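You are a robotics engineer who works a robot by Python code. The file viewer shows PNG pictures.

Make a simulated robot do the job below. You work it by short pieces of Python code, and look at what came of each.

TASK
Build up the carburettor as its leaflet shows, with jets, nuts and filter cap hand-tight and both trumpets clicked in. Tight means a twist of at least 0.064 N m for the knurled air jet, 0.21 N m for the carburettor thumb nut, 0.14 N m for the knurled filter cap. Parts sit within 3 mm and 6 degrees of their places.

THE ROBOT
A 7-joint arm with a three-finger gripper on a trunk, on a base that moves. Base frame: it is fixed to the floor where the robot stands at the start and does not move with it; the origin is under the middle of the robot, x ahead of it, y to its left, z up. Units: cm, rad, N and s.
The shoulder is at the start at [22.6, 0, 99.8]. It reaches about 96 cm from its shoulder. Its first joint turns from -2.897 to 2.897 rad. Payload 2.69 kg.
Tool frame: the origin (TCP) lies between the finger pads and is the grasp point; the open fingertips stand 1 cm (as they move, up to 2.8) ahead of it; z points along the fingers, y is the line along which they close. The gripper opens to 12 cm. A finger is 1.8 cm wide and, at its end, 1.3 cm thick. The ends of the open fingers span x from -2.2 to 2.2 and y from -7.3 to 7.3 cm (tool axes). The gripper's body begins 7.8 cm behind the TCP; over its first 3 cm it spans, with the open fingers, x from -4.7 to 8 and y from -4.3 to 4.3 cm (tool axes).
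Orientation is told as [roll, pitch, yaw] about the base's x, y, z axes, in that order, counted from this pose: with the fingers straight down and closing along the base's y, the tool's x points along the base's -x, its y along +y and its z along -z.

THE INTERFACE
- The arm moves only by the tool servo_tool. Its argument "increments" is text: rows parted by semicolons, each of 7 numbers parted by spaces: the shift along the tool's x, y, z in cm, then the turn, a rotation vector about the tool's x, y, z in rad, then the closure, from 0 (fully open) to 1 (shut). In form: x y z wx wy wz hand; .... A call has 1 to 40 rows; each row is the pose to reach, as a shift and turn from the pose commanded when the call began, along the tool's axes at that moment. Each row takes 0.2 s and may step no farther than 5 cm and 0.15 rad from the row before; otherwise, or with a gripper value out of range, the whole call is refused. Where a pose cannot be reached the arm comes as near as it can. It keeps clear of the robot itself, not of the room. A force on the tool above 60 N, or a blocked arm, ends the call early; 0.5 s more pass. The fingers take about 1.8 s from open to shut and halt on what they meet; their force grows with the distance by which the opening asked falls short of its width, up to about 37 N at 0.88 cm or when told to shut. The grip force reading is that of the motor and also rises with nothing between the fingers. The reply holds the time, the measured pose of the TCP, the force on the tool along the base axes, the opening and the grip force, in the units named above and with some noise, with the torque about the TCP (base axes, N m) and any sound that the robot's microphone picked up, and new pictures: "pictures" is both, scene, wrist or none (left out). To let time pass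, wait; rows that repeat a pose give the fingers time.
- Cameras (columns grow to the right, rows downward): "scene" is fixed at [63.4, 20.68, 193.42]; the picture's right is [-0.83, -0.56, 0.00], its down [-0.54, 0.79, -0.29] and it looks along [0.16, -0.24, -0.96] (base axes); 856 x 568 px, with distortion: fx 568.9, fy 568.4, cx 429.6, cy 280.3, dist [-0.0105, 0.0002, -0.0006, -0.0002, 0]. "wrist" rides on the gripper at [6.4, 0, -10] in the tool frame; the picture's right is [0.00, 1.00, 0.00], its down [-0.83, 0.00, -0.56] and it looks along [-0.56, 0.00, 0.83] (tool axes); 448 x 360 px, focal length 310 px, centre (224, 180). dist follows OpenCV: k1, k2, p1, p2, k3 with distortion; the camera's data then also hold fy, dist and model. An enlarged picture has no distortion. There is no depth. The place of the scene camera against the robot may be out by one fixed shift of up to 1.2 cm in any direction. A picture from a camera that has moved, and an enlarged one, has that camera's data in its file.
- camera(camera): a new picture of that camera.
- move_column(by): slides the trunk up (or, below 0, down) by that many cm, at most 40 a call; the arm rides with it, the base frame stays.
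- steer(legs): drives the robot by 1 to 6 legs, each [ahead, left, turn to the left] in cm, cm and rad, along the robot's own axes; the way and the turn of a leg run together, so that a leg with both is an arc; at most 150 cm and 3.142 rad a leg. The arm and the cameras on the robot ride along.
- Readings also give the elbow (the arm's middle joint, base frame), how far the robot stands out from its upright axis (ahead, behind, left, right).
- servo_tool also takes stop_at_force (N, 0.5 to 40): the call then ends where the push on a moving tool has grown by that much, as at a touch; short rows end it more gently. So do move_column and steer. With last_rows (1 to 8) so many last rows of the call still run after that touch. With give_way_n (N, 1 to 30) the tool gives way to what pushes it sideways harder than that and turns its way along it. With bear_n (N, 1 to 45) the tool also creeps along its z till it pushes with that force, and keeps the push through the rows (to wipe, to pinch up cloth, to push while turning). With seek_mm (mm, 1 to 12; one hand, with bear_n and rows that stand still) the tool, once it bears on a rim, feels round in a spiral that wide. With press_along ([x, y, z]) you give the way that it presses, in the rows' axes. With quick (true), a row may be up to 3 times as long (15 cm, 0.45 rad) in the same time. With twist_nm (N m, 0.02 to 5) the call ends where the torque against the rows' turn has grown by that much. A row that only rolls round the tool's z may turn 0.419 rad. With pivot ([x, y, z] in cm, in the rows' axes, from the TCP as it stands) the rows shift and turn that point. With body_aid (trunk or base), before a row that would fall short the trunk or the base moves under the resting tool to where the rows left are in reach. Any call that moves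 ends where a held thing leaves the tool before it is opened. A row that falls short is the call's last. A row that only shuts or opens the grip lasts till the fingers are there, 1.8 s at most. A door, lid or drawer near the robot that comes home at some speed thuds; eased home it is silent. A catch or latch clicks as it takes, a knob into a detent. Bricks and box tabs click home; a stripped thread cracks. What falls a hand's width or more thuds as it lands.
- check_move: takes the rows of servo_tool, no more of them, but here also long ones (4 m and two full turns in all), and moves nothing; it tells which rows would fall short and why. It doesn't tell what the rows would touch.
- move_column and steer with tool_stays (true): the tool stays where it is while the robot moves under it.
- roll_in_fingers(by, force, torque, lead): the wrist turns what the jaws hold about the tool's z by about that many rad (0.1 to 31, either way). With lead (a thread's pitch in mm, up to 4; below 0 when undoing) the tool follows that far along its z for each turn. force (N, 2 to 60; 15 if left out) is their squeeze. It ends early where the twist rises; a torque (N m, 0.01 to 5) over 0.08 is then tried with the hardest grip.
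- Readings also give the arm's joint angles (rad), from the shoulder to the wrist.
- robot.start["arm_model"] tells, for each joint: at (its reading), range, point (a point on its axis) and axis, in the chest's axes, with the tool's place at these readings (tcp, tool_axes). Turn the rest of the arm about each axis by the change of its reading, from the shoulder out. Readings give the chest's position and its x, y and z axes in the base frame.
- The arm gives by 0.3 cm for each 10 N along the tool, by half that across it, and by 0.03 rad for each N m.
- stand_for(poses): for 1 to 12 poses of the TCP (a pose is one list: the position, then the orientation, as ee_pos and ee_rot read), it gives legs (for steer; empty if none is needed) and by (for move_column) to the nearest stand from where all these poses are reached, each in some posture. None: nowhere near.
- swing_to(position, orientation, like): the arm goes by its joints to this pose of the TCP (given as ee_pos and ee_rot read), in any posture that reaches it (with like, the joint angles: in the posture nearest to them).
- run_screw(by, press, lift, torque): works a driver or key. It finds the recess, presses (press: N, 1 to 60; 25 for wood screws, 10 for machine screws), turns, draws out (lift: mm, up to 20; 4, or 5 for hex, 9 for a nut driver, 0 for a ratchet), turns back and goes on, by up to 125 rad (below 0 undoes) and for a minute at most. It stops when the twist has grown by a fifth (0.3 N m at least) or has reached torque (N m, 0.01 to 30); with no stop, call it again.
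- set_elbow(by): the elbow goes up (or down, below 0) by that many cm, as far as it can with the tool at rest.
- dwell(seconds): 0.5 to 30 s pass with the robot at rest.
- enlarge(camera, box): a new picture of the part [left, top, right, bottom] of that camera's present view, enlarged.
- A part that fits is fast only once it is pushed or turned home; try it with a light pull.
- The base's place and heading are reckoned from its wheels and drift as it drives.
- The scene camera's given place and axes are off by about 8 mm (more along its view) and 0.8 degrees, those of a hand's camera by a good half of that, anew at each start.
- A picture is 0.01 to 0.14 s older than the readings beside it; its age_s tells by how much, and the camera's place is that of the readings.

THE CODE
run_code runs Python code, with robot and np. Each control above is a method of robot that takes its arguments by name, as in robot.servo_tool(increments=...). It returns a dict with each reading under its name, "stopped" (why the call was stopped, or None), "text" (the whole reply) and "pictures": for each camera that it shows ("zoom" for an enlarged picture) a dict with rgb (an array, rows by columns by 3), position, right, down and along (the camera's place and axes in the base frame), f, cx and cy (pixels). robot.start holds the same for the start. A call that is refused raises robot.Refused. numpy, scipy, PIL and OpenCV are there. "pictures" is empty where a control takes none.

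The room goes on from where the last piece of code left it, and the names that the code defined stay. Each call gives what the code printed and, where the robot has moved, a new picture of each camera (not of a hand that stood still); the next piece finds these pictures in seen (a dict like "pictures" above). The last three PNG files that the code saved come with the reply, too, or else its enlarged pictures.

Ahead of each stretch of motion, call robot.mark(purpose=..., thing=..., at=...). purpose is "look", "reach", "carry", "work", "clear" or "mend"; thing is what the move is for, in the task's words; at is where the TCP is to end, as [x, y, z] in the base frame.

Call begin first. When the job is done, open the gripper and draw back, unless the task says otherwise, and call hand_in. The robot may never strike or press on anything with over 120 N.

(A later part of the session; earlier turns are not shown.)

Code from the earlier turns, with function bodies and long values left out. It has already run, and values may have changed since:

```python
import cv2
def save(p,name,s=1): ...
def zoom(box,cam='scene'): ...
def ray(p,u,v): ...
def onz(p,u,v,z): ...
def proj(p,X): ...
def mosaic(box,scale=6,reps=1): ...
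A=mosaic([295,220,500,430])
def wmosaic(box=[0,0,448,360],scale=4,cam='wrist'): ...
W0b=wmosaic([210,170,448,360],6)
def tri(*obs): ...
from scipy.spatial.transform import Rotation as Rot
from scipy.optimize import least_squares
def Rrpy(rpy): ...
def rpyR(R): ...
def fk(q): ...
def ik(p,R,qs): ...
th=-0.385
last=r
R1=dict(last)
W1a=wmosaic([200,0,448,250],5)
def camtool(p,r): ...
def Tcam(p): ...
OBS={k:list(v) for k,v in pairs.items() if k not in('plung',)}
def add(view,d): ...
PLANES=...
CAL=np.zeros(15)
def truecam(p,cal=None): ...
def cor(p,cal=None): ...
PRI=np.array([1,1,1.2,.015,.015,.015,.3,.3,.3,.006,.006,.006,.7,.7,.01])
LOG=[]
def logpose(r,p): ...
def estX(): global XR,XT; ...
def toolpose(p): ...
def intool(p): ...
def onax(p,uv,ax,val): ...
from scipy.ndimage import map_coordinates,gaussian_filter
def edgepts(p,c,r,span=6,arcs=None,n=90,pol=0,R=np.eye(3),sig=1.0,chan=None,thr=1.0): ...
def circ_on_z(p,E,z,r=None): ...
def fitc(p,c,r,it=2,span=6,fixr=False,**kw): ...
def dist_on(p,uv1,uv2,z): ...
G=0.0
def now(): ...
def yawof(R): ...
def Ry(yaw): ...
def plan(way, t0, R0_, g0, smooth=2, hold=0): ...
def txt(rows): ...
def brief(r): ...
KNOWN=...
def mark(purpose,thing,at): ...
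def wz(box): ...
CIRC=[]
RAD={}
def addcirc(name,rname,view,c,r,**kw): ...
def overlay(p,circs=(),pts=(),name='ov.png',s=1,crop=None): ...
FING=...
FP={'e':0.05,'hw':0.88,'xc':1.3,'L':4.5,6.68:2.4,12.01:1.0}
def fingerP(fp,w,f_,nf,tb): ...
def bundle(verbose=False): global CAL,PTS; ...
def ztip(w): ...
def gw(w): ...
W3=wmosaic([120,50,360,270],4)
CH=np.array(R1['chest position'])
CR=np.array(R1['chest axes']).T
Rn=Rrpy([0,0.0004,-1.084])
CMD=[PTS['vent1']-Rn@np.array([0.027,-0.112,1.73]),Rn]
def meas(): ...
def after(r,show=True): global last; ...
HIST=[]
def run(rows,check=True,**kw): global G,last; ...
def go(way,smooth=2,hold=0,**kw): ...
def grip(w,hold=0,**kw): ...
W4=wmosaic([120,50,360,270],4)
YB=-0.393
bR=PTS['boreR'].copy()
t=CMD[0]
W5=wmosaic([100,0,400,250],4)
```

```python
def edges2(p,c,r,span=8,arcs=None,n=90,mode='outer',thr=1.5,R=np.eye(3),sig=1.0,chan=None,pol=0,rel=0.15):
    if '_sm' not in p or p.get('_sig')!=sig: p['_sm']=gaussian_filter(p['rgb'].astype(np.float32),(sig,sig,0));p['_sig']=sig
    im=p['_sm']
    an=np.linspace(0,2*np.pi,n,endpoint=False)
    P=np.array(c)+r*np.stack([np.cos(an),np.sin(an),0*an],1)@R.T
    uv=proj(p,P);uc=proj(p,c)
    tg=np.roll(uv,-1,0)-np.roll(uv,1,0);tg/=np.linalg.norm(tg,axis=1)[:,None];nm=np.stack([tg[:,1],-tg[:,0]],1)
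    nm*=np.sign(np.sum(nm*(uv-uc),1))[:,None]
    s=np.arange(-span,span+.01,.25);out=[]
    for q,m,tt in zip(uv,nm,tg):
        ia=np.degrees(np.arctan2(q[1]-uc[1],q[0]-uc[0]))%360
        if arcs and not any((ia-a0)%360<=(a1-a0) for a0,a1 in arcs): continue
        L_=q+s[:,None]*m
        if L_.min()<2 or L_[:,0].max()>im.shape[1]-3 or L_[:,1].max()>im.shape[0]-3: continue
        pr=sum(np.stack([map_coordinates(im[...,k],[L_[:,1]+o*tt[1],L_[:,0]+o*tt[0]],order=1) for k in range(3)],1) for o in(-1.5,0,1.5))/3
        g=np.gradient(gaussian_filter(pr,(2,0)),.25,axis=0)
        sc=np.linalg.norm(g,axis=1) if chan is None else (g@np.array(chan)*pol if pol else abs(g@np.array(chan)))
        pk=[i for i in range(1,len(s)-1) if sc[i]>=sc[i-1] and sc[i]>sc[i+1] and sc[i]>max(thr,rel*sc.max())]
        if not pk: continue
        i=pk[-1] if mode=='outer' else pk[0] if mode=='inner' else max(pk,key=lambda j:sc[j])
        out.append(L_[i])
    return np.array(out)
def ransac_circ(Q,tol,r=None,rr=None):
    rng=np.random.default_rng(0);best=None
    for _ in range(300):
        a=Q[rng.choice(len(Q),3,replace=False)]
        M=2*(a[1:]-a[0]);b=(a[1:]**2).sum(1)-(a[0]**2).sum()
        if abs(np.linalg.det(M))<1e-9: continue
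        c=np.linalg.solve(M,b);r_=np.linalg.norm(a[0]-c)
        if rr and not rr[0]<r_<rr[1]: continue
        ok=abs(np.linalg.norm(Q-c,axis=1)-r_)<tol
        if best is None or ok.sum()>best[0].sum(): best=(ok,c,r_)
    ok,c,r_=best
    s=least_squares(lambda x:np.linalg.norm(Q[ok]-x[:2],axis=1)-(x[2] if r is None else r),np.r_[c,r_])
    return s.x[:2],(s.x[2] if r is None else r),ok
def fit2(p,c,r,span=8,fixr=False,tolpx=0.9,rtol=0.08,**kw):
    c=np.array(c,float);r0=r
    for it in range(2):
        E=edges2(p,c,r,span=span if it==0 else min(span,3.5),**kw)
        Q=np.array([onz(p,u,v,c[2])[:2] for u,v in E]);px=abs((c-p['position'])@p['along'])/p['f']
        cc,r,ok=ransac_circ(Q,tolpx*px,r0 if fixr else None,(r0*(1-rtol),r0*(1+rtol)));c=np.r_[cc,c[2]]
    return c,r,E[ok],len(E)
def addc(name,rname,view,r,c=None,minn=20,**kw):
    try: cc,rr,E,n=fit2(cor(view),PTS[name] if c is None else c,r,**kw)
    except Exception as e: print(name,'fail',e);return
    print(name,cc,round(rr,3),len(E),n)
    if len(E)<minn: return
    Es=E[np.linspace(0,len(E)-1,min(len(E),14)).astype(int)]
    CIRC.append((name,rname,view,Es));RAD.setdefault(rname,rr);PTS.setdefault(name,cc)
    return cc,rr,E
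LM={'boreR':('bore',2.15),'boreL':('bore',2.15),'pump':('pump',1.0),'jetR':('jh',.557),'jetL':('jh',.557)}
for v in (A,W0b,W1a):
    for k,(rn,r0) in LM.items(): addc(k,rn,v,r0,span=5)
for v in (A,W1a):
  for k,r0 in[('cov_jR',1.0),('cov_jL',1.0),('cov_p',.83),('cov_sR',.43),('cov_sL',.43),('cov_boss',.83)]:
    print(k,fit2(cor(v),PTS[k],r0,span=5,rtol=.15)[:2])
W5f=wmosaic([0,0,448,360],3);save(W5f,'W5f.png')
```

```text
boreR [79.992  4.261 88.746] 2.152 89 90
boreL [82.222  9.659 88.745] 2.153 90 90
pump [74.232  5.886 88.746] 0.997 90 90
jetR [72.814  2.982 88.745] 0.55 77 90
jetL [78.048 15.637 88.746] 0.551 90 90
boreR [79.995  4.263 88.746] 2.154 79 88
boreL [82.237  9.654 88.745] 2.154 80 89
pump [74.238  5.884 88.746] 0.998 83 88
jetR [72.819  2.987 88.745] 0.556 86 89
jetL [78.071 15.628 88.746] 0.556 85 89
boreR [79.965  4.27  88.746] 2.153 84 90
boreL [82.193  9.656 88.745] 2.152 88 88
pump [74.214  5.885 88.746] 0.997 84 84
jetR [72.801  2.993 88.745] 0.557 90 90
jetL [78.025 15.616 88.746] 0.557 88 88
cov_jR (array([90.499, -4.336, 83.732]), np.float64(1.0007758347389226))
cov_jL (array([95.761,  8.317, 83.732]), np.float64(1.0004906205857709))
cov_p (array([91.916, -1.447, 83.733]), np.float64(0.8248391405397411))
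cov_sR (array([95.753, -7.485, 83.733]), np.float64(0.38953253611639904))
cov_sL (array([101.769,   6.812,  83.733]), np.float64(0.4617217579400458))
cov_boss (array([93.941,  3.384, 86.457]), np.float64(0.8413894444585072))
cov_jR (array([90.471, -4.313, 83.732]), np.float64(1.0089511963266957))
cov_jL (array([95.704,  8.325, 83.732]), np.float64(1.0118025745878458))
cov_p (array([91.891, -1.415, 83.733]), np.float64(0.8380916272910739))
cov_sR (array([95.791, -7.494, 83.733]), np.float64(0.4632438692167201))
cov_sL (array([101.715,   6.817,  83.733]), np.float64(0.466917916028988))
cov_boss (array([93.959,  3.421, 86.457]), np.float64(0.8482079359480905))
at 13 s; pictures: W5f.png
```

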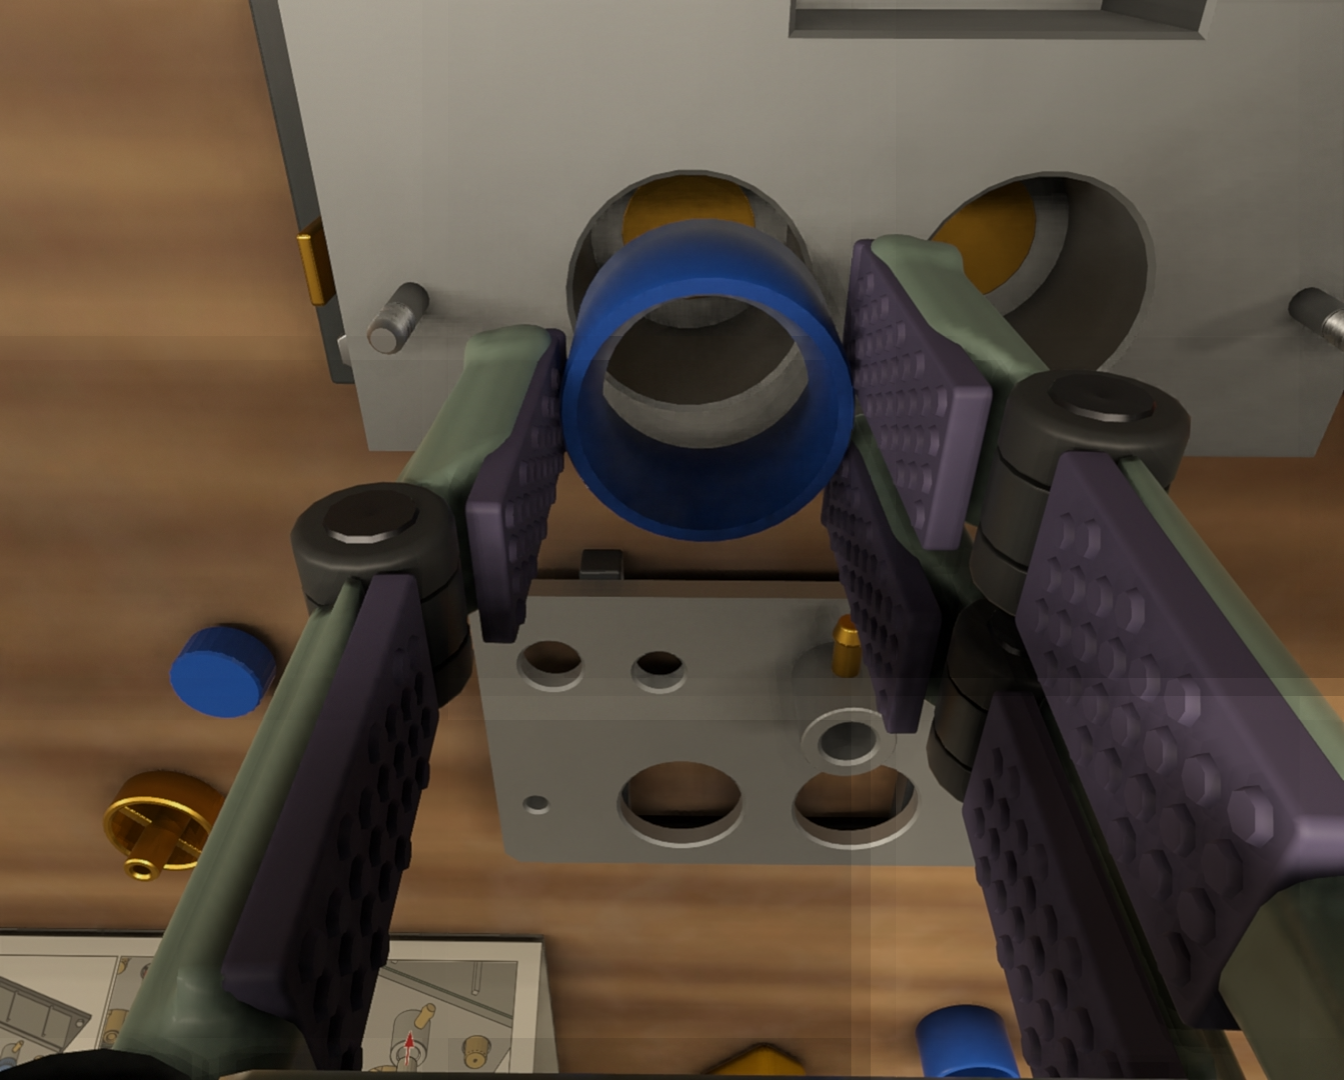

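```python
for k in LM: OBS.pop(k,None)
VOFF={}
def vkey(v): return tuple(np.round(v['position'],2))
def viewpose(v,off=None):
    # corrected 'given' camera pose of a wrist view
    t,R=Tcam(v);o=VOFF.get(vkey(v),np.zeros(6)) if off is None else off
    return t+o[:3],Rot.from_rotvec(o[3:]).as_matrix()@R
def truecam(p,cal=None):
    cal=CAL if cal is None else cal
    i=p.get('id','wrist')
    if i=='scene':
        t,R=Tcam(p);return t+cal[0:3],R@Rot.from_rotvec(cal[3:6]).as_matrix()
    t,R=viewpose(p)
    t=t+R@cal[6:9];R=R@Rot.from_rotvec(cal[9:12]).as_matrix()
    if i=='pre':
        Rz=Rot.from_euler('z',cal[14]).as_matrix();t=Rz@t+[cal[12],cal[13],0];R=Rz@R
    return t,R
def toolpose_v(p):
    tc,Rc=viewpose(p);return tc+Rc@XT,Rc@XR
def intool(p):
    t,R=toolpose_v(p);c=cor(p);q=dict(c)
    q.update(position=R.T@(c['position']-t),right=R.T@c['right'],down=R.T@c['down'],along=R.T@c['along']);return q
VSD=np.array([.12,.12,.1,.0012,.0012,.0012])
def bundle(verbose=False):
    global CAL,PTS
    ks=sorted(set([k for k in OBS if len(OBS[k])>=2])|set(c[0] for c in CIRC))
    for k in ks:
        if k not in PTS: PTS[k]=tri(*[(cor(v),uv) for v,uv in OBS[k]])[0]
    X0=np.array([PTS[k] for k in ks]);rk=list(RAD);fk_=list(FP)
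    views={id(v):v for k in ks for v,_ in OBS.get(k,[])};views.update({id(c[2]):c[2] for c in CIRC});views.update({id(f[0]):f[0] for f in FING})
    vk=sorted(set(vkey(v) for v in views.values() if v.get('id')!='scene'));VK={i:vkey(v) for i,v in views.items()}
    nX=len(ks)*3;TC={i:Tcam(v) for i,v in views.items()};n1=15+nX;n2=n1+len(rk);n3=n2+len(fk_)
    def res(x,detail=False):
        cal=x[:15];X=dict(zip(ks,x[15:n1].reshape(-1,3)));rad=dict(zip(rk,x[n1:n2]));fp=dict(zip(fk_,x[n2:n3]));vo=x[n3:].reshape(-1,6)
        out=[cal/PRI,(vo/VSD).ravel()];det=[];cams={};giv={}
        Rv=dict(zip(vk,Rot.from_rotvec(vo[:,3:]).as_matrix()));tv=dict(zip(vk,vo[:,:3]))
        Rs,Rw,Rz=Rot.from_rotvec([cal[3:6],cal[9:12],[0,0,cal[14]]]).as_matrix()
        for i,v in views.items():
            t,R=TC[i];d=v.get('id','w')
            if d=='scene': cams[i]=(t+cal[:3],R@Rs)
            else:
                t=t+tv[VK[i]];R=Rv[VK[i]]@R;giv[i]=(t,R)
                t=t+R@cal[6:9];R=R@Rw
                cams[i]=(Rz@t+[cal[12],cal[13],0],Rz@R) if d=='pre' else (t,R)
        def pe(v,Xk,uv):
            t,R=cams[id(v)];c=R.T@(Xk-t)
            return np.array([c[0]/c[2]*v['f']+v['cx']-uv[0],c[1]/c[2]*v['f']+v['cy']-uv[1]])
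        for k in ks:
            for v,uv in OBS.get(k,[]):
                e=pe(v,X[k],uv);out.append(e/1.2);det.append((k,v.get('id','w'),e))
        for k,rn,v,E in CIRC:
            t,R=cams[id(v)];d=np.c_[(E[:,0]-v['cx'])/v['f'],(E[:,1]-v['cy'])/v['f'],np.ones(len(E))]@R.T
            s=(X[k][2]-t[2])/d[:,2];Q=t+d*s[:,None]
            e=(np.linalg.norm(Q-X[k],axis=1)-rad[rn])*v['f']/s
            out.append(e/1.2);det.append((k+'_c',v.get('id','w'),np.array([np.sqrt(np.mean(e*e))])))
        for v,w,fs in FING:
            tc,Rc=giv[id(v)];t,R=tc+Rc@XT,Rc@XR
            for f_,nf,tb,uv in fs:
                e=pe(v,t+R@fingerP(fp,w,f_,nf,tb),uv);out.append(e/4.);det.append((f_+nf+tb,w,e/2))
        out.append([(fp[12.01]-0.95)/0.05,(fp['e']-0.05)/0.1,(fp['hw']-0.88)/0.03])
        for g in PLANES.values():
            z=np.array([X[k][2] for k in g if k in X]);out.append((z-z.mean())/0.01)
        return det if detail else np.concatenate(out)
    s=least_squares(res,np.r_[CAL,X0.ravel(),[RAD[k] for k in rk],[FP[k] for k in fk_],np.ravel([VOFF.get(k,np.zeros(6)) for k in vk])],loss='soft_l1',x_scale='jac',max_nfev=25)
    CAL=s.x[:15];PTS.update(dict(zip(ks,s.x[15:n1].reshape(-1,3))));RAD.update(zip(rk,s.x[n1:n2]));FP.update(zip(fk_,s.x[n2:n3]));VOFF.update(zip(vk,s.x[n3:].reshape(-1,6)))
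    cov=np.linalg.pinv(s.jac.T@s.jac);det=res(s.x,True)
    print('rms',np.sqrt(np.mean([e@e for _,_,e in det])),'bad',[(k,i,e.round(1)) for k,i,e in det if np.linalg.norm(e)>2.5])
    print('CAL',CAL);print('sd ',np.sqrt(np.diag(cov))[:15]);print({k:round(float(v),3) for k,v in RAD.items()},{k:round(float(v),3) for k,v in FP.items()})
    for k in vk: print(np.array(k),VOFF[k]*[1,1,1,1e3,1e3,1e3])
    if verbose:
        for k in ks: print(k,PTS[k])
add(W5,{'studR':(111,454),'fc_fr':(623,50),'c_fr':(92,601),'cov_jR':(334,888),'cov_p':(478,896)})
add(W5f,{'fc_fl':(1205,40),'c_fl':(1315,457),'cov_sR':(536,804),'cov_boss':(848,742),'cap':(217,682),'aux2':(141,869)})
E=edgepts(cor(W3),[64.848,-38.664,84.44],1.76,span=3,chan=[0,0,1.],pol=1);CIRC.append(('vent1','vin',W3,E[::6]))
bundle()
addc('boreR','bore',W5,2.15,arcs=[(180,340),(55,140)]);addc('boreL','bore',W5,2.15,arcs=[(215,400)])
bundle(True)
```

```text
rms 2.033904683866212 bad [('fc_fr', 'w', array([22.5, -0.1])), ('rack_d', 'scene', array([ 0.5, -3.1])), ('Bnb', 6.68, array([-2.5, -1.7]))]
CAL [ 0.499  0.036 -0.807  0.011 -0.015  0.01  -0.417  0.383  0.738 -0.004  0.    -0.006 -0.475  0.185 -0.   ]
sd  [0.27  0.259 0.367 0.002 0.003 0.002 0.025 0.038 0.107 0.002 0.002 0.002 0.173 0.175 0.002]
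{'vin': 1.749, 'bore': 2.151, 'pump': 0.997, 'jh': 0.555} {'e': 0.016, 'hw': 0.873, 'xc': 1.294, 'L': 4.562, 6.68: 2.506, 12.01: 0.947, 'eb': 0.189}
[ 42.7   -8.87 117.38] [-0.012  0.005  0.031  0.269 -0.189 -0.016]
[ 61.06 -32.5  102.9 ] [ 0.137  0.055 -0.03   0.135 -0.155  0.074]
[ 61.91 -32.96  96.14] [-0.12  -0.022 -0.009 -0.016  0.094 -0.055]
[ 65.83   2.2  117.38] [0.031 0.018 0.087 0.738 0.209 0.307]
[ 74.29   7.03 104.95] [-0.031 -0.058 -0.061 -1.893  0.055 -0.205]
boreR [79.984  4.342 88.828] 2.147 56 57
boreL [82.196  9.713 88.827] 2.147 44 44
rms 2.1356506945376474 bad [('fc_fr', 'w', array([-2.5, -0.1])), ('fc_fr', 'w', array([23.9, -0.6])), ('rack_d', 'scene', array([ 0.4, -3.1])), ('Bnb', 6.68, array([-2.4, -1.7]))]
CAL [ 0.531  0.077 -0.803  0.011 -0.015  0.01  -0.421  0.389  0.738 -0.003  0.    -0.006 -0.487  0.195 -0.   ]
sd  [0.266 0.262 0.365 0.002 0.002 0.002 0.024 0.038 0.107 0.002 0.002 0.002 0.174 0.174 0.002]
{'vin': 1.749, 'bore': 2.151, 'pump': 0.997, 'jh': 0.555} {'e': 0.017, 'hw': 0.873, 'xc': 1.294, 'L': 4.565, 6.68: 2.507, 12.01: 0.947, 'eb': 0.188}
[ 42.7   -8.87 117.38] [-0.012  0.006  0.032  0.139 -0.423 -0.018]
[ 61.06 -32.5  102.9 ] [ 0.131  0.054 -0.034  0.136 -0.149  0.073]
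[ 61.91 -32.96  96.14] [-0.125 -0.019 -0.015 -0.013  0.1   -0.055]
[ 65.83   2.2  117.38] [0.029 0.034 0.085 0.471 0.192 0.231]
[ 74.29   7.03 104.95] [-0.026 -0.085 -0.049 -0.688  0.216 -0.097]
aux1 [ 81.251 -24.033  84.475]
aux2 [ 93.074 -21.116  84.477]
boltFR [80.11  -4.408 82.858]
boltNR [69.139  0.119 82.86 ]
boreL [82.21   9.712 88.818]
boreR [79.992  4.328 88.816]
c_fl [87.285 14.248 88.818]
c_fr [80.442 -2.462 88.819]
c_nl [76.44  18.638 88.818]
c_nr [69.593  1.987 88.82 ]
cap [ 87.618 -14.325  83.368]
cov_boss [93.883  3.488 86.538]
cov_jL [95.694  8.409 83.805]
cov_jR [90.478 -4.237 83.804]
cov_p [91.887 -1.34  83.805]
cov_sL [101.728   6.911  83.806]
cov_sR [95.816 -7.416 83.805]
fc_fl [79.167 12.903 88.816]
fc_fr [76.786  7.131 88.819]
fc_nl [75.648 14.335 88.817]
fc_nr [73.294  8.619 88.817]
float [118.502  -8.054  85.49 ]
g_jR [102.416  23.329  83.167]
g_p [103.724  26.266  83.168]
g_sR [107.871  20.339  83.169]
jet1 [ 60.307 -21.079  85.641]
jet2 [ 62.031 -16.897  85.641]
jetL [78.036 15.666 88.819]
jetR [72.831  3.031 88.815]
nut1 [ 83.669 -42.741  83.746]
pump [74.24   5.928 88.817]
rack_a [ 60.92  -23.752  83.443]
rack_b [ 57.989 -22.54   83.443]
rack_c [64.852 -5.811 83.442]
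rack_d [67.825 -7.046 83.443]
rib1 [70.752  5.405 88.137]
rib2 [72.134  8.754 88.137]
rib3 [74.737 15.077 88.138]
spring [ 73.235 -24.277  83.449]
studL [84.064 14.169 90.634]
studR [78.187 -0.159 90.637]
tr1 [90.117 24.136 87.074]
tube1 [ 63.76  -12.727  85.429]
tube2 [65.459 -8.543 85.427]
vent1 [ 64.706 -38.662  84.495]
vent2 [118.436   2.338  84.494]
at 13 s; pictures: none, as the robot has not moved
```

```python
print(W5['rgb'][30,615:670:3,0])
OBS['fc_fr']=[o for o in OBS['fc_fr'] if o[0] is not W5]
bundle()
def held_circle(v,c,r,**kw):
    # circle of known radius r, normal along tool z, in tool frame: solve centre incl. depth (and tilt, reported)
    p=intool(v);cc,rr,E,n=fit2(p,c,r,**kw)
    o=p['position'];c3=o+(cc-o)*r/rr
    D=np.array([ray(p,u,w)[1] for u,w in E])
    def f(x):
        nrm=np.array([x[3],x[4],1]);s=((x[:3]-o)@nrm)/(D@nrm);return np.linalg.norm(o+D*s[:,None]-x[:3],axis=1)-r
    s=least_squares(f,np.r_[c3,0,0])
    return c3,s.x,len(E),n
print(held_circle(W5,[0,0,1.73],RAD['vin'],span=10,mode='max',chan=[0,0,1.],pol=1,thr=.5))
print(held_circle(W4,[0,0,1.73],RAD['vin'],span=10,mode='max',chan=[0,0,1.],pol=1,thr=.5))
t,R=toolpose_v(W5);print('tool',t,rpyR(R),'bore in tool',R.T@(PTS['boreR']-t))
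p=cor(W5)
print('inner bore',fit2(p,PTS['boreR']-[0,0,.1],2.05,span=4,mode='inner',arcs=[(200,330),(60,130)])[:2])
for d in(3.6,3.8,4.0,4.2): print(d,np.linalg.norm((onz(p,524,437,PTS['boreR'][2]-d)-PTS['boreR'])[:2]))
```

```text
[155 155 155 156 154 155 156 154 154 155 154 156 151  71  72  62  58  60  63]
rms 0.9066084192456639 bad [('rack_d', 'scene', array([ 0.5, -3.1])), ('Bnb', 6.68, array([-2.4, -1.7]))]
CAL [ 0.529  0.08  -0.806  0.011 -0.015  0.01  -0.423  0.39   0.739 -0.003  0.001 -0.006 -0.484  0.207 -0.001]
sd  [0.266 0.263 0.367 0.002 0.002 0.002 0.024 0.038 0.107 0.002 0.002 0.002 0.174 0.175 0.002]
{'vin': 1.749, 'bore': 2.151, 'pump': 0.997, 'jh': 0.555} {'e': 0.017, 'hw': 0.873, 'xc': 1.294, 'L': 4.566, 6.68: 2.507, 12.01: 0.947, 'eb': 0.188}
[ 42.7   -8.87 117.38] [-0.012  0.006  0.035  0.081 -0.419 -0.022]
[ 61.06 -32.5  102.9 ] [ 0.129  0.054 -0.035  0.137 -0.147  0.072]
[ 61.91 -32.96  96.14] [-0.127 -0.018 -0.017 -0.011  0.102 -0.055]
[ 65.83   2.2  117.38] [0.031 0.036 0.084 0.402 0.191 0.095]
[ 74.29   7.03 104.95] [-0.026 -0.093 -0.049 -0.523  0.186  0.049]
(array([0.071, 0.036, 1.683]), array([ 0.069,  0.036,  1.687, -0.001,  0.001]), 84, 90)
(array([0.069, 0.036, 1.692]), array([ 0.07 ,  0.036,  1.688,  0.001, -0.001]), 84, 88)
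tool [80.209  4.425 94.959] [-0.004 -0.001 -0.398] bore in tool [ 0.17  -0.147  6.143]
inner bore (array([79.991,  4.33 , 88.717]), np.float64(2.0480651562967984))
3.6 1.9052531748115142
3.8 1.9826216714632716
4.0 2.059991611786542
4.2 2.137362839003874
at 13 s; pictures: none, as the robot has not moved
```

```python
ZB=PTS['boreR'][2]
CMD[0]=t.copy()
off=R@np.array([0.07,0.036,4.0])
xy=PTS['boreR'][:2]-off[:2]
tg=np.r_[xy,ZB+2.78+0.15]
mark('carry','blue venturi sleeve',tg)
r=go([(np.r_[xy,t[2]-0.9],None,None,0.5),(tg,None,None,0.5)],smooth=1,stop_at_force=4)
W6=wmosaic([100,0,400,250],3);save(W6,'W6.png')
```

```text
cmd [79.974  4.15  92.943] [-0.006 -0.001 -0.398] meas-cmd [0. 0. 0.] [0. 0. 0.]
   F [0.2, -0.5, 0.2] M [-0.02, 0.01, 0.01] w 3.95 ff 13.9 t 15.1 stopped stopped in row 7: the force on the tool changed by as much as was asked; the commanded pose now lies on the row's line, as far along as the tool got
   q [-1.168, 1.824, 1.161, 2.288, 1.107, 1.693, 1.951] elbow [77.49, 39.94, 110.03] trunk [-57.6, 3.7]
    ["joints allow a turn about the tool's z of: [1.047, -1.222]", "stopped in row 7: the force on the tool changed by as much as was asked; the commanded pose now lies on the row's line, as far along as the tool got"]
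at 15 s; pictures: scene, wrist, W6.png
```

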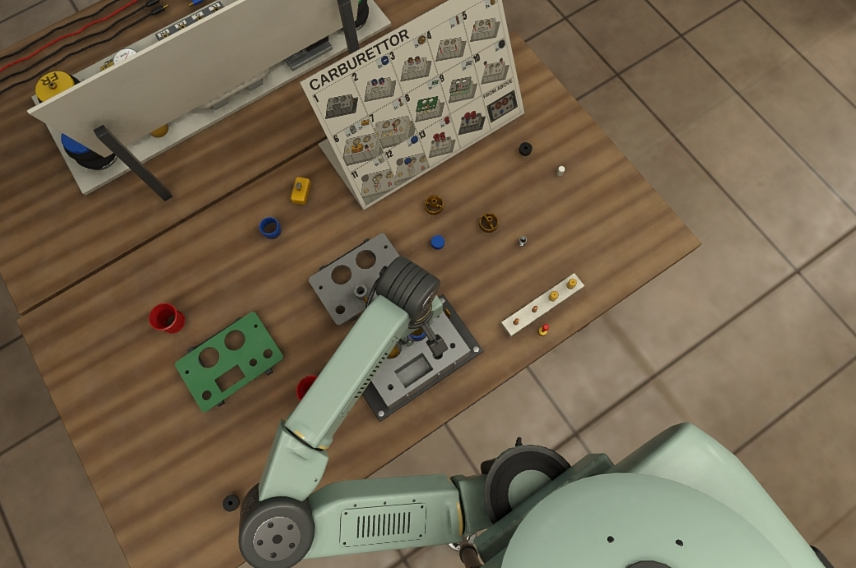

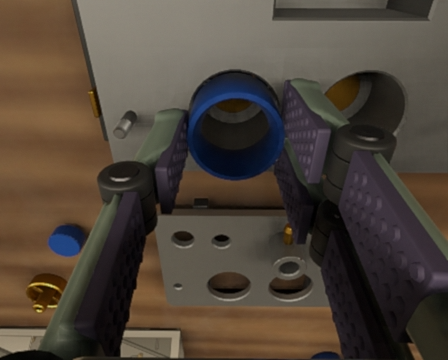

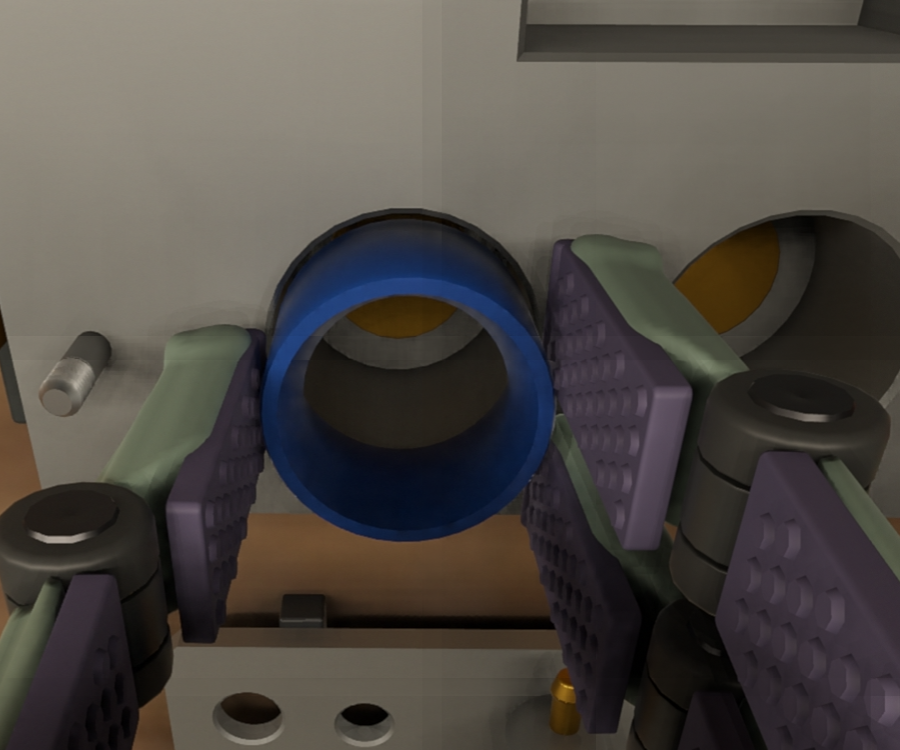

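```python
def circ_samples(c,r,n=60):
    an=np.linspace(0,2*np.pi,n,endpoint=False);d=np.stack([np.cos(an),np.sin(an),0*an],1)
    return np.array(c)+r*d,d   # point, direction toward the known top surface
def poly_samples(ps,inward,step=0.4):
    ps=np.array(ps);cen=ps.mean(0);P=[];N=[]
    for a,b in zip(ps,np.roll(ps,-1,0)):
        L_=np.linalg.norm(b-a);d=(b-a)/L_;n=np.array([-d[1],d[0],0]);n*=np.sign(n@(cen-a))*(1 if inward else -1)
        for s in np.arange(0.4,L_-0.39,step): P.append(a+d*s);N.append(n)
    return np.array(P),np.array(N)
def body_model(skip=()):
    M=[circ_samples(PTS[k],RAD[rn],60 if rn=='bore' else 30) for k,(rn,_) in LM.items() if k not in skip]
    if 'fc' not in skip: M.append(poly_samples([PTS[k] for k in('fc_nr','fc_nl','fc_fl','fc_fr')],False))
    if 'outline' not in skip: M.append(poly_samples([PTS[k] for k in('c_nr','c_nl','c_fl','c_fr')],True,0.6))
    return np.vstack([m[0] for m in M]),np.vstack([m[1] for m in M])
def isgrey(c):
    s=c.sum();return s>110 and 0.335<c[0]/s<0.385 and 0.32<c[1]/s<0.355 and c[0]>=c[1]-1
def track(v,model,span=0.3,surf=isgrey,show=None,off0=None,thr=1.2,store=True,sd=None):
    P,N=model;im=gaussian_filter(v['rgb'].astype(np.float32),(1,1,0));H,W=im.shape[:2]
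    off=np.array(VOFF.get(vkey(v),np.zeros(6)) if off0 is None else off0,float)
    Rw=Rot.from_rotvec(CAL[9:12]).as_matrix();sd=np.array([.3,.3,.3,.0008,.0008,.0008]) if sd is None else sd
    def pr(o,X):
        t,R=viewpose(v,o);t=t+R@CAL[6:9];c=(X-t)@(R@Rw)
        return np.c_[c[:,0]/c[:,2]*v['f']+v['cx'],c[:,1]/c[:,2]*v['f']+v['cy']]
    for it,sp in enumerate([span,span*0.4,0.05]):
        uv=pr(off,P);un=pr(off,P+0.01*N)-uv;ut=pr(off,P+0.01*np.cross(N,[0,0,1]))-uv
        ut/=np.linalg.norm(ut,axis=1)[:,None];nm=np.c_[ut[:,1],-ut[:,0]];k=(nm*un).sum(1);nm*=np.sign(k)[:,None];k=abs(k)*100
        I=[];E=[]
        for i in range(len(P)):
            s=np.arange(-max(sp*k[i],3.5),max(sp*k[i],4.5),.25);L_=uv[i]+s[:,None]*nm[i]
            if L_.min()<2 or L_[:,0].max()>W-3 or L_[:,1].max()>H-3: continue
            q=sum(np.stack([map_coordinates(im[...,c],[L_[:,1]+o*ut[i,1],L_[:,0]+o*ut[i,0]],order=1) for c in range(3)],1) for o in(-1.5,0,1.5))/3
            if not surf(q[-1]): continue
            sc=np.linalg.norm(np.gradient(gaussian_filter(q,(2,0)),.25,axis=0),axis=1)
            pk=np.where((sc[1:-1]>=sc[:-2])&(sc[1:-1]>sc[2:])&(sc[1:-1]>max(thr,.15*sc.max())))[0]
            if len(pk): I.append(i);E.append(L_[pk[-1]+1])
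        I=np.array(I);E=np.array(E)
        f=lambda o:np.r_[((pr(o,P[I])-E)*nm[I]).sum(1)/1.0,o/sd*3]
        for fs in([4,1.5,.7] if it==0 else [1.,.6]): off=least_squares(f,off,loss='cauchy',f_scale=fs,x_scale=sd).x
        e=f(off)[:-6];ok=abs(e)<1.0
    s=least_squares(lambda o:np.r_[f(o)[:-6][ok],o/sd],off,x_scale=sd)
    sdv=np.sqrt(np.diag(np.linalg.inv(s.jac.T@s.jac)))
    if store: VOFF[vkey(v)]=off
    print('track: %d/%d inl, rms %.2f'%(ok.sum(),len(I),np.sqrt(np.mean(e[ok]**2))),'off',off*[1,1,1,1e3,1e3,1e3],'sd',sdv[:3])
    if show:
        o=np.ascontiguousarray(v['rgb']).copy()
        for (u,w),g in zip(E,ok): cv2.circle(o,(int(round(u)),int(round(w))),2,(0,255,0) if g else (255,0,0),-1)
        save(o,show)
    tc,Rc=viewpose(v,off);return tc+Rc@XT,Rc@XR
t,R=track(W6,body_model(),show='ov.png')
print(t,rpyR(R),'bore in tool',R.T@(PTS['boreR']-t))
print(held_circle(W6,[0.07,0.036,1.69],RAD['vin'],span=6,mode='max',chan=[0,0,1.],pol=1,thr=.5))
t5,R5=track(W5f,body_model(),store=False);print(t5,rpyR(R5),'bore in tool',R5.T@(PTS['boreR']-t5),'target xy',xy)
```

```text
track: 50/68 inl, rms 0.51 off [ 0.015  0.088 -0.13   0.027  0.009 -0.031] sd [0.012 0.012 0.013]
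[80.083  4.288 92.867] [-0.006 -0.001 -0.398] bore in tool [0.103 0.023 4.049]
(array([0.069, 0.036, 1.688]), array([ 0.069,  0.036,  1.687, -0.   , -0.002]), 83, 90)
track: 98/117 inl, rms 0.41 off [-0.029 -0.099 -0.05  -0.007  0.006  0.042] sd [0.012 0.013 0.009]
[80.208  4.424 94.958] [-0.004 -0.001 -0.398] bore in tool [ 0.169 -0.148  6.141] target xy [80.045  4.285]
at 15 s; pictures: ov.png
```

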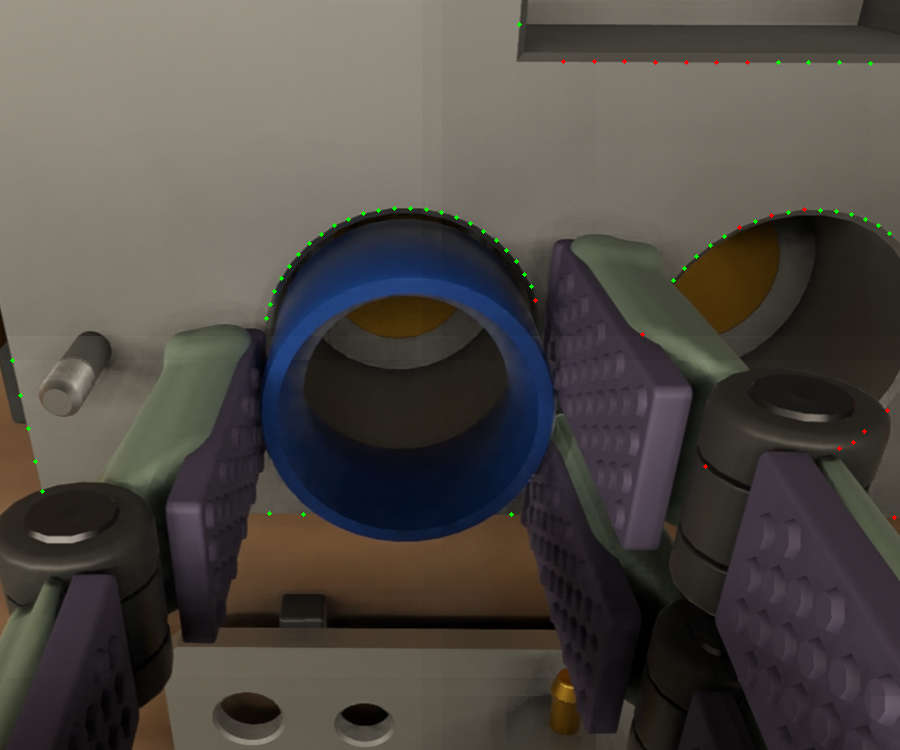

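```python
CMD[0]=t.copy();CMD[1]=Ry(YB)
xy=(t+R@np.array([0.034,-0.013,0]))[:2]
tg=np.r_[xy,ZB+2.78+0.15]
r=go([(np.r_[xy,t[2]-0.1],None,None,0.3),(tg,None,None,0.3)],smooth=1,stop_at_force=9)
W7=wmosaic([100,0,400,250],3);t,R=track(W7,body_model(),show='ov.png')
print(t,rpyR(R),'bore in tool',R.T@(PTS['boreR']-t))
print(held_circle(W7,[0.07,0.036,1.69],RAD['vin'],span=6,mode='max',chan=[0,0,1.],pol=1,thr=.5))
```

```text
cmd [80.047  4.289 91.747] [ 0.     0.    -0.393] meas-cmd [-0.103 -0.094  0.081] [-0.003 -0.001 -0.006]
   F [0.3, -0.1, 0.4] M [0.04, -0.02, -0.02] w 3.95 ff 14.2 t 16.6 stopped None
   q [-1.166, 1.812, 1.183, 2.304, 1.131, 1.681, 1.946] elbow [77.48, 39.89, 109.87] trunk [-57.6, 3.7]
    ["joints allow a turn about the tool's z of: [1.047, -1.396]"]
track: 44/59 inl, rms 0.38 off [ 0.129  0.071 -0.065  0.026  0.015 -0.001] sd [0.011 0.012 0.014]
[80.027  4.252 91.821] [-0.003 -0.001 -0.399] bore in tool [0.065 0.065 3.004]
(array([0.07 , 0.035, 1.686]), array([ 0.068,  0.036,  1.691, -0.002, -0.002]), 87, 90)
at 17 s; pictures: scene, wrist, ov.png
```

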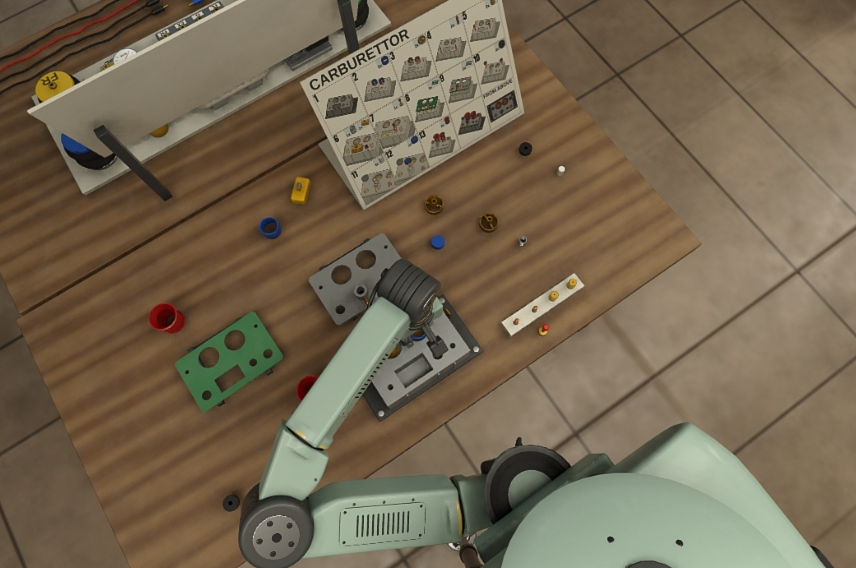

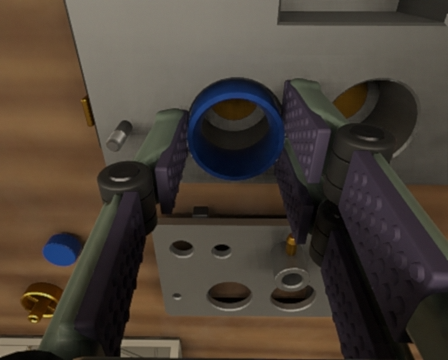

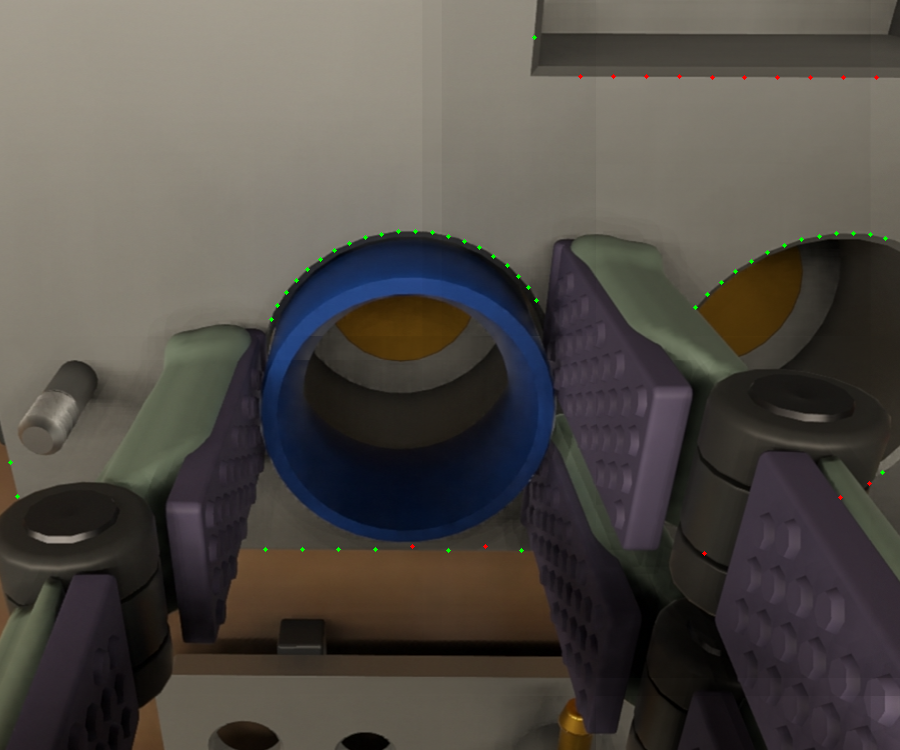

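```python
mark('clear','blue venturi sleeve',CMD[0])
r=grip(5.0)
W8=wmosaic([100,0,400,250],3);t,R=track(W8,body_model());save(W8,'W8.png')
c3,x,n,m=held_circle(W8,[0.07,0.06,4.3],RAD['vin'],span=10,mode='max',chan=[0,0,1.],pol=1,thr=.3,arcs=[(150,390)])
print(t+R@c3,x,n,m,ZB)
```

```text
cmd [80.047  4.289 91.747] [ 0.     0.    -0.393] meas-cmd [-0.054 -0.11   0.043] [-0.002 -0.     0.001]
   F [-0.8, -1.6, 0.0] M [0.04, -0.02, 0.01] w 4.94 ff 0.1 t 17.1 stopped None
   q [-1.164, 1.813, 1.187, 2.304, 1.131, 1.679, 1.939] elbow [77.55, 40.0, 110.05] trunk [-57.6, 3.7]
    ['mean force: [-0.47, -0.6, 1.61]', "joints allow a turn about the tool's z of: [1.047, -1.396]"]
track: 72/89 inl, rms 0.49 off [-0.017  0.035 -0.078  0.034  0.02  -0.023] sd [0.01  0.012 0.012]
[80.015  4.289 87.409] [ 0.013  0.076  4.373  0.    -0.   ] 44 61 88.81708852779164
at 17 s; pictures: scene, wrist, W8.png
```

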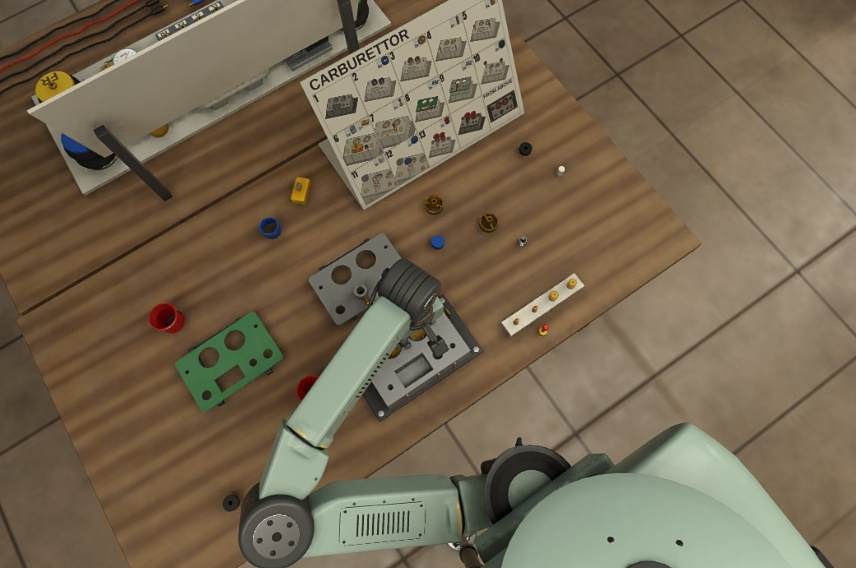

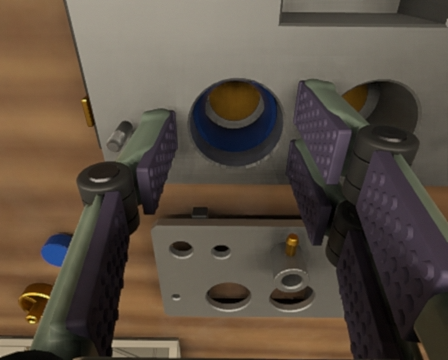

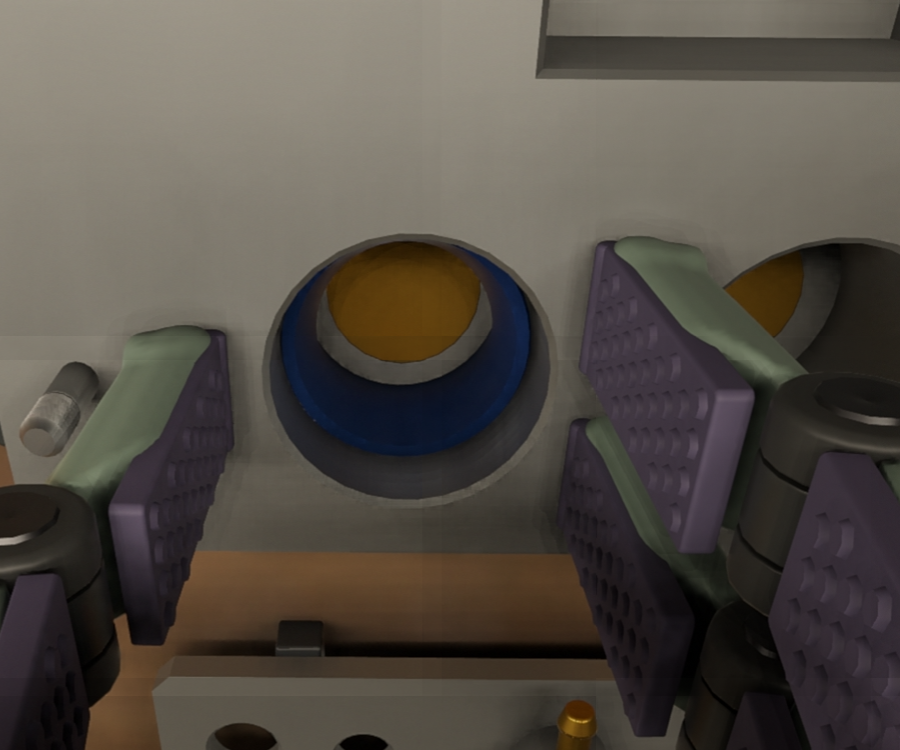

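```python
CMD[0]=t.copy()
tg=PTS['vent2']+[0,0,-0.95+ztip(3.9)]
mark('reach','blue venturi sleeve',tg)
t=CMD[0]
r=go([(t+[0,0,4],None,None,2),(np.r_[t[:2]*0.15+tg[:2]*0.85,95],YB+0.35,gw(6.0)),(tg+[0,0,4],YB+0.4,gw(6.0),3),(tg,None,None,1.5)])
W9=wmosaic([0,0,448,360],3);save(W9,'W9.png')
t,R=toolpose_v(W9)
print(held_circle(W9,R.T@(PTS['vent2']-t),RAD['vin'],span=16,mode='max',chan=[0,0,1.],pol=1,thr=.5,arcs=[(30,150),(210,330)]),R.T@(PTS['vent2']-t))
```

```text
cmd [118.437   2.335  86.312] [0.    0.    0.007] meas-cmd [0.018 0.025 0.003] [ 0.002 -0.     0.002]
   F [-0.8, 0.4, -0.5] M [0.0, -0.02, 0.03] w 5.97 ff 0.0 t 21.5 stopped None
   q [-0.506, 1.721, 1.566, 0.689, 1.48, 1.691, 2.559] elbow [86.69, 18.76, 105.18] trunk [-57.6, 3.7]
    ["joints allow a turn about the tool's z of: [0.349, -5.585]"]
(array([0.254, 0.052, 1.88 ]), array([ 0.251,  0.052,  1.887, -0.002,  0.001]), 57, 58) [0.145 0.001 1.859]
at 21 s; pictures: scene, wrist, W9.png
```

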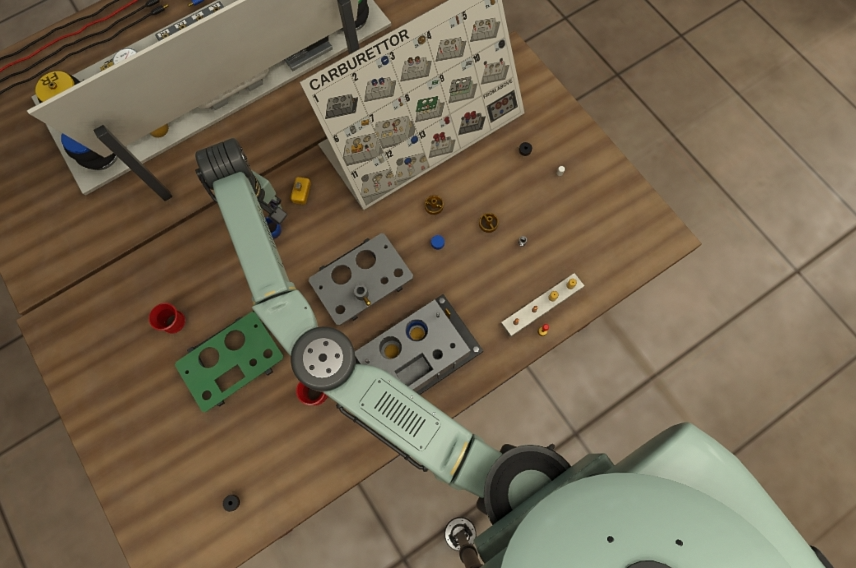

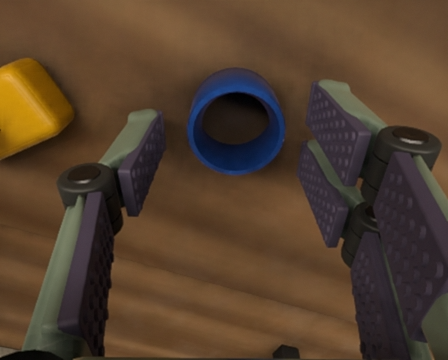

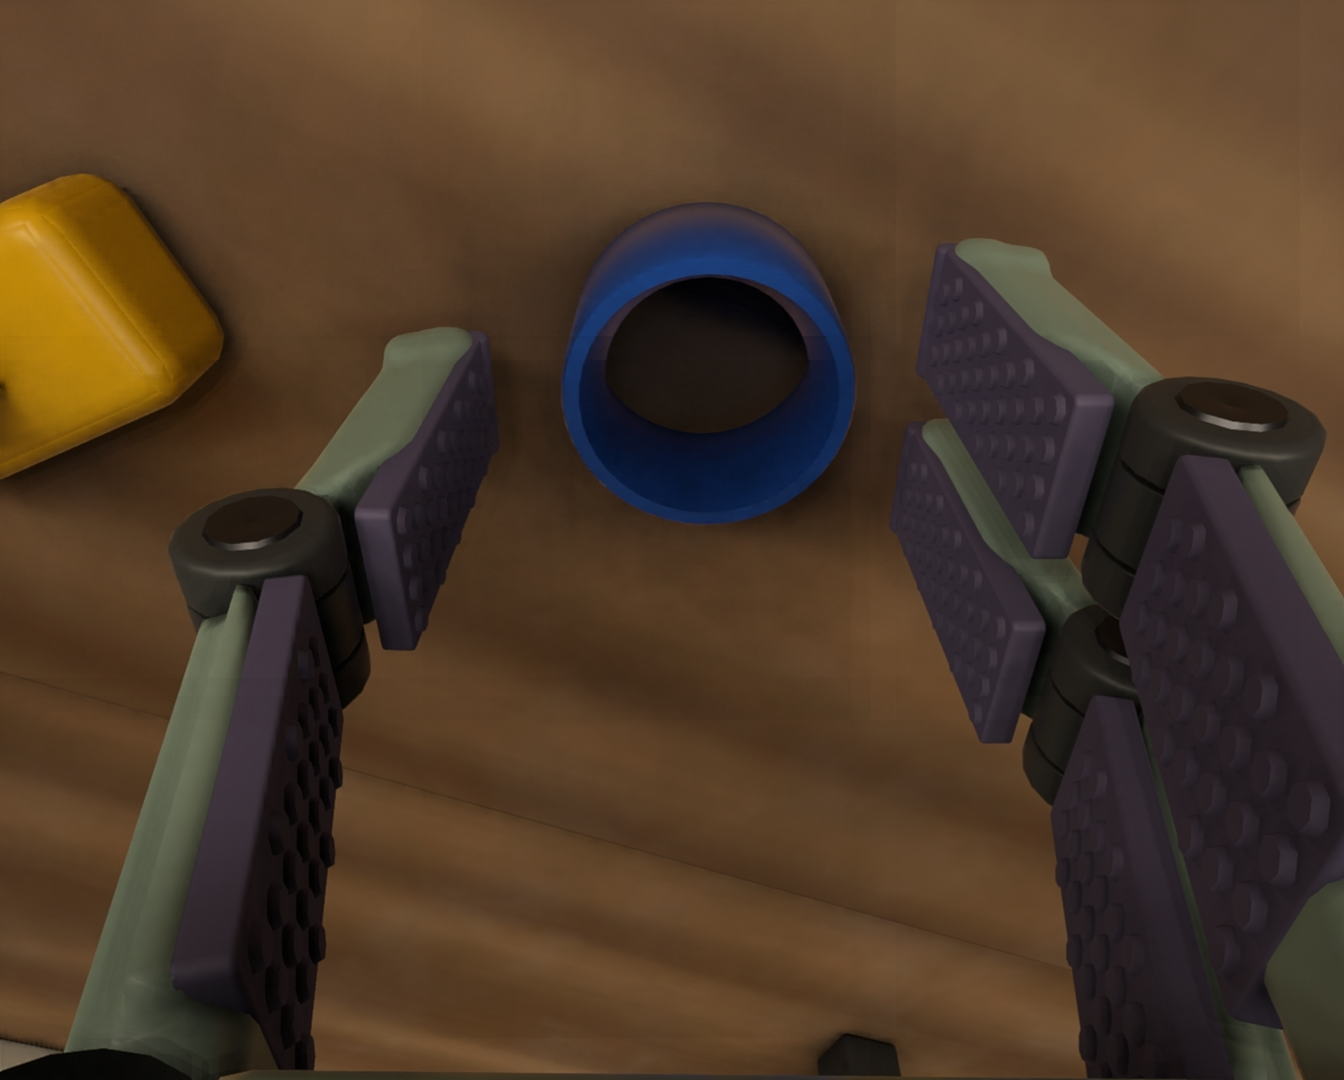

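```python
r=run([[0.2,0.02,0.06,0,0,0,gw(5.0)],[0.2,0.02,0.06,0,0,0,gw(4.2)],[0.2,0.02,0.06,0,0,0,gw(3.55)],[0.2,0.02,0.06,0,0,0,gw(3.55)]])
if 3.8<r['gripper_width']<4.1 and r['finger_force']>8:
    bL=PTS['boreL'].copy();t=CMD[0]
    mark('carry','blue venturi sleeve',bL+[0,0,2.95])
    r=go([(t+[0,0,4],None,None,2.5),(np.r_[t[:2]*0.75+bL[:2]*0.25,95.5],YB+0.3,None),(np.r_[t[:2]*0.08+bL[:2]*0.92,97],YB,None),(bL+[0,0,5.3],YB,None,1.5)])
    W10=wmosaic([0,0,448,250],3);t,R=track(W10,body_model(),show='ov.png')
    print(t,rpyR(R),'bore in tool',R.T@(PTS['boreL']-t))
    h=held_circle(W10,[0.07,0.036,1.8],RAD['vin'],span=10,mode='max',chan=[0,0,1.],pol=1,thr=.5);print(h)
```

```text
cmd [118.237   2.354  86.252] [0.    0.    0.007] meas-cmd [-0.023 -0.129  0.034] [ 0.002 -0.001  0.002]
   F [0.6, -0.1, 0.6] M [-0.01, 0.0, -0.03] w 3.9 ff 13.9 t 23.0 stopped None
   q [-0.517, 1.719, 1.564, 0.714, 1.48, 1.688, 2.546] elbow [86.37, 18.72, 105.24] trunk [-57.6, 3.7]
    ['mean force: [-0.06, 0.42, -0.05]', "joints allow a turn about the tool's z of: [0.349, -5.585]"]
cmd [82.21   9.711 94.119] [ 0.     0.    -0.393] meas-cmd [ 0.057 -0.162  0.012] [-0.004 -0.002 -0.001]
   F [-0.4, -0.3, 0.4] M [0.02, -0.01, 0.0] w 3.9 ff 13.4 t 26.8 stopped None
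   q [-1.318, 1.791, 1.124, 2.265, 1.108, 1.754, 2.11] elbow [73.76, 43.94, 109.43] trunk [-57.6, 3.7]
    ["joints allow a turn about the tool's z of: [0.873, -0.873]"]
track: 107/132 inl, rms 0.43 off [ 0.029  0.133 -0.192 -0.022  0.012  0.909] sd [0.012 0.011 0.009]
[82.295  9.645 94.01 ] [-0.003 -0.002 -0.394] bore in tool [0.115 0.045 5.19 ]
(array([0.052, 0.047, 1.759]), array([ 0.06 ,  0.047,  1.741,  0.006, -0.003]), 81, 88)
at 27 s; pictures: scene, wrist, ov.png
```

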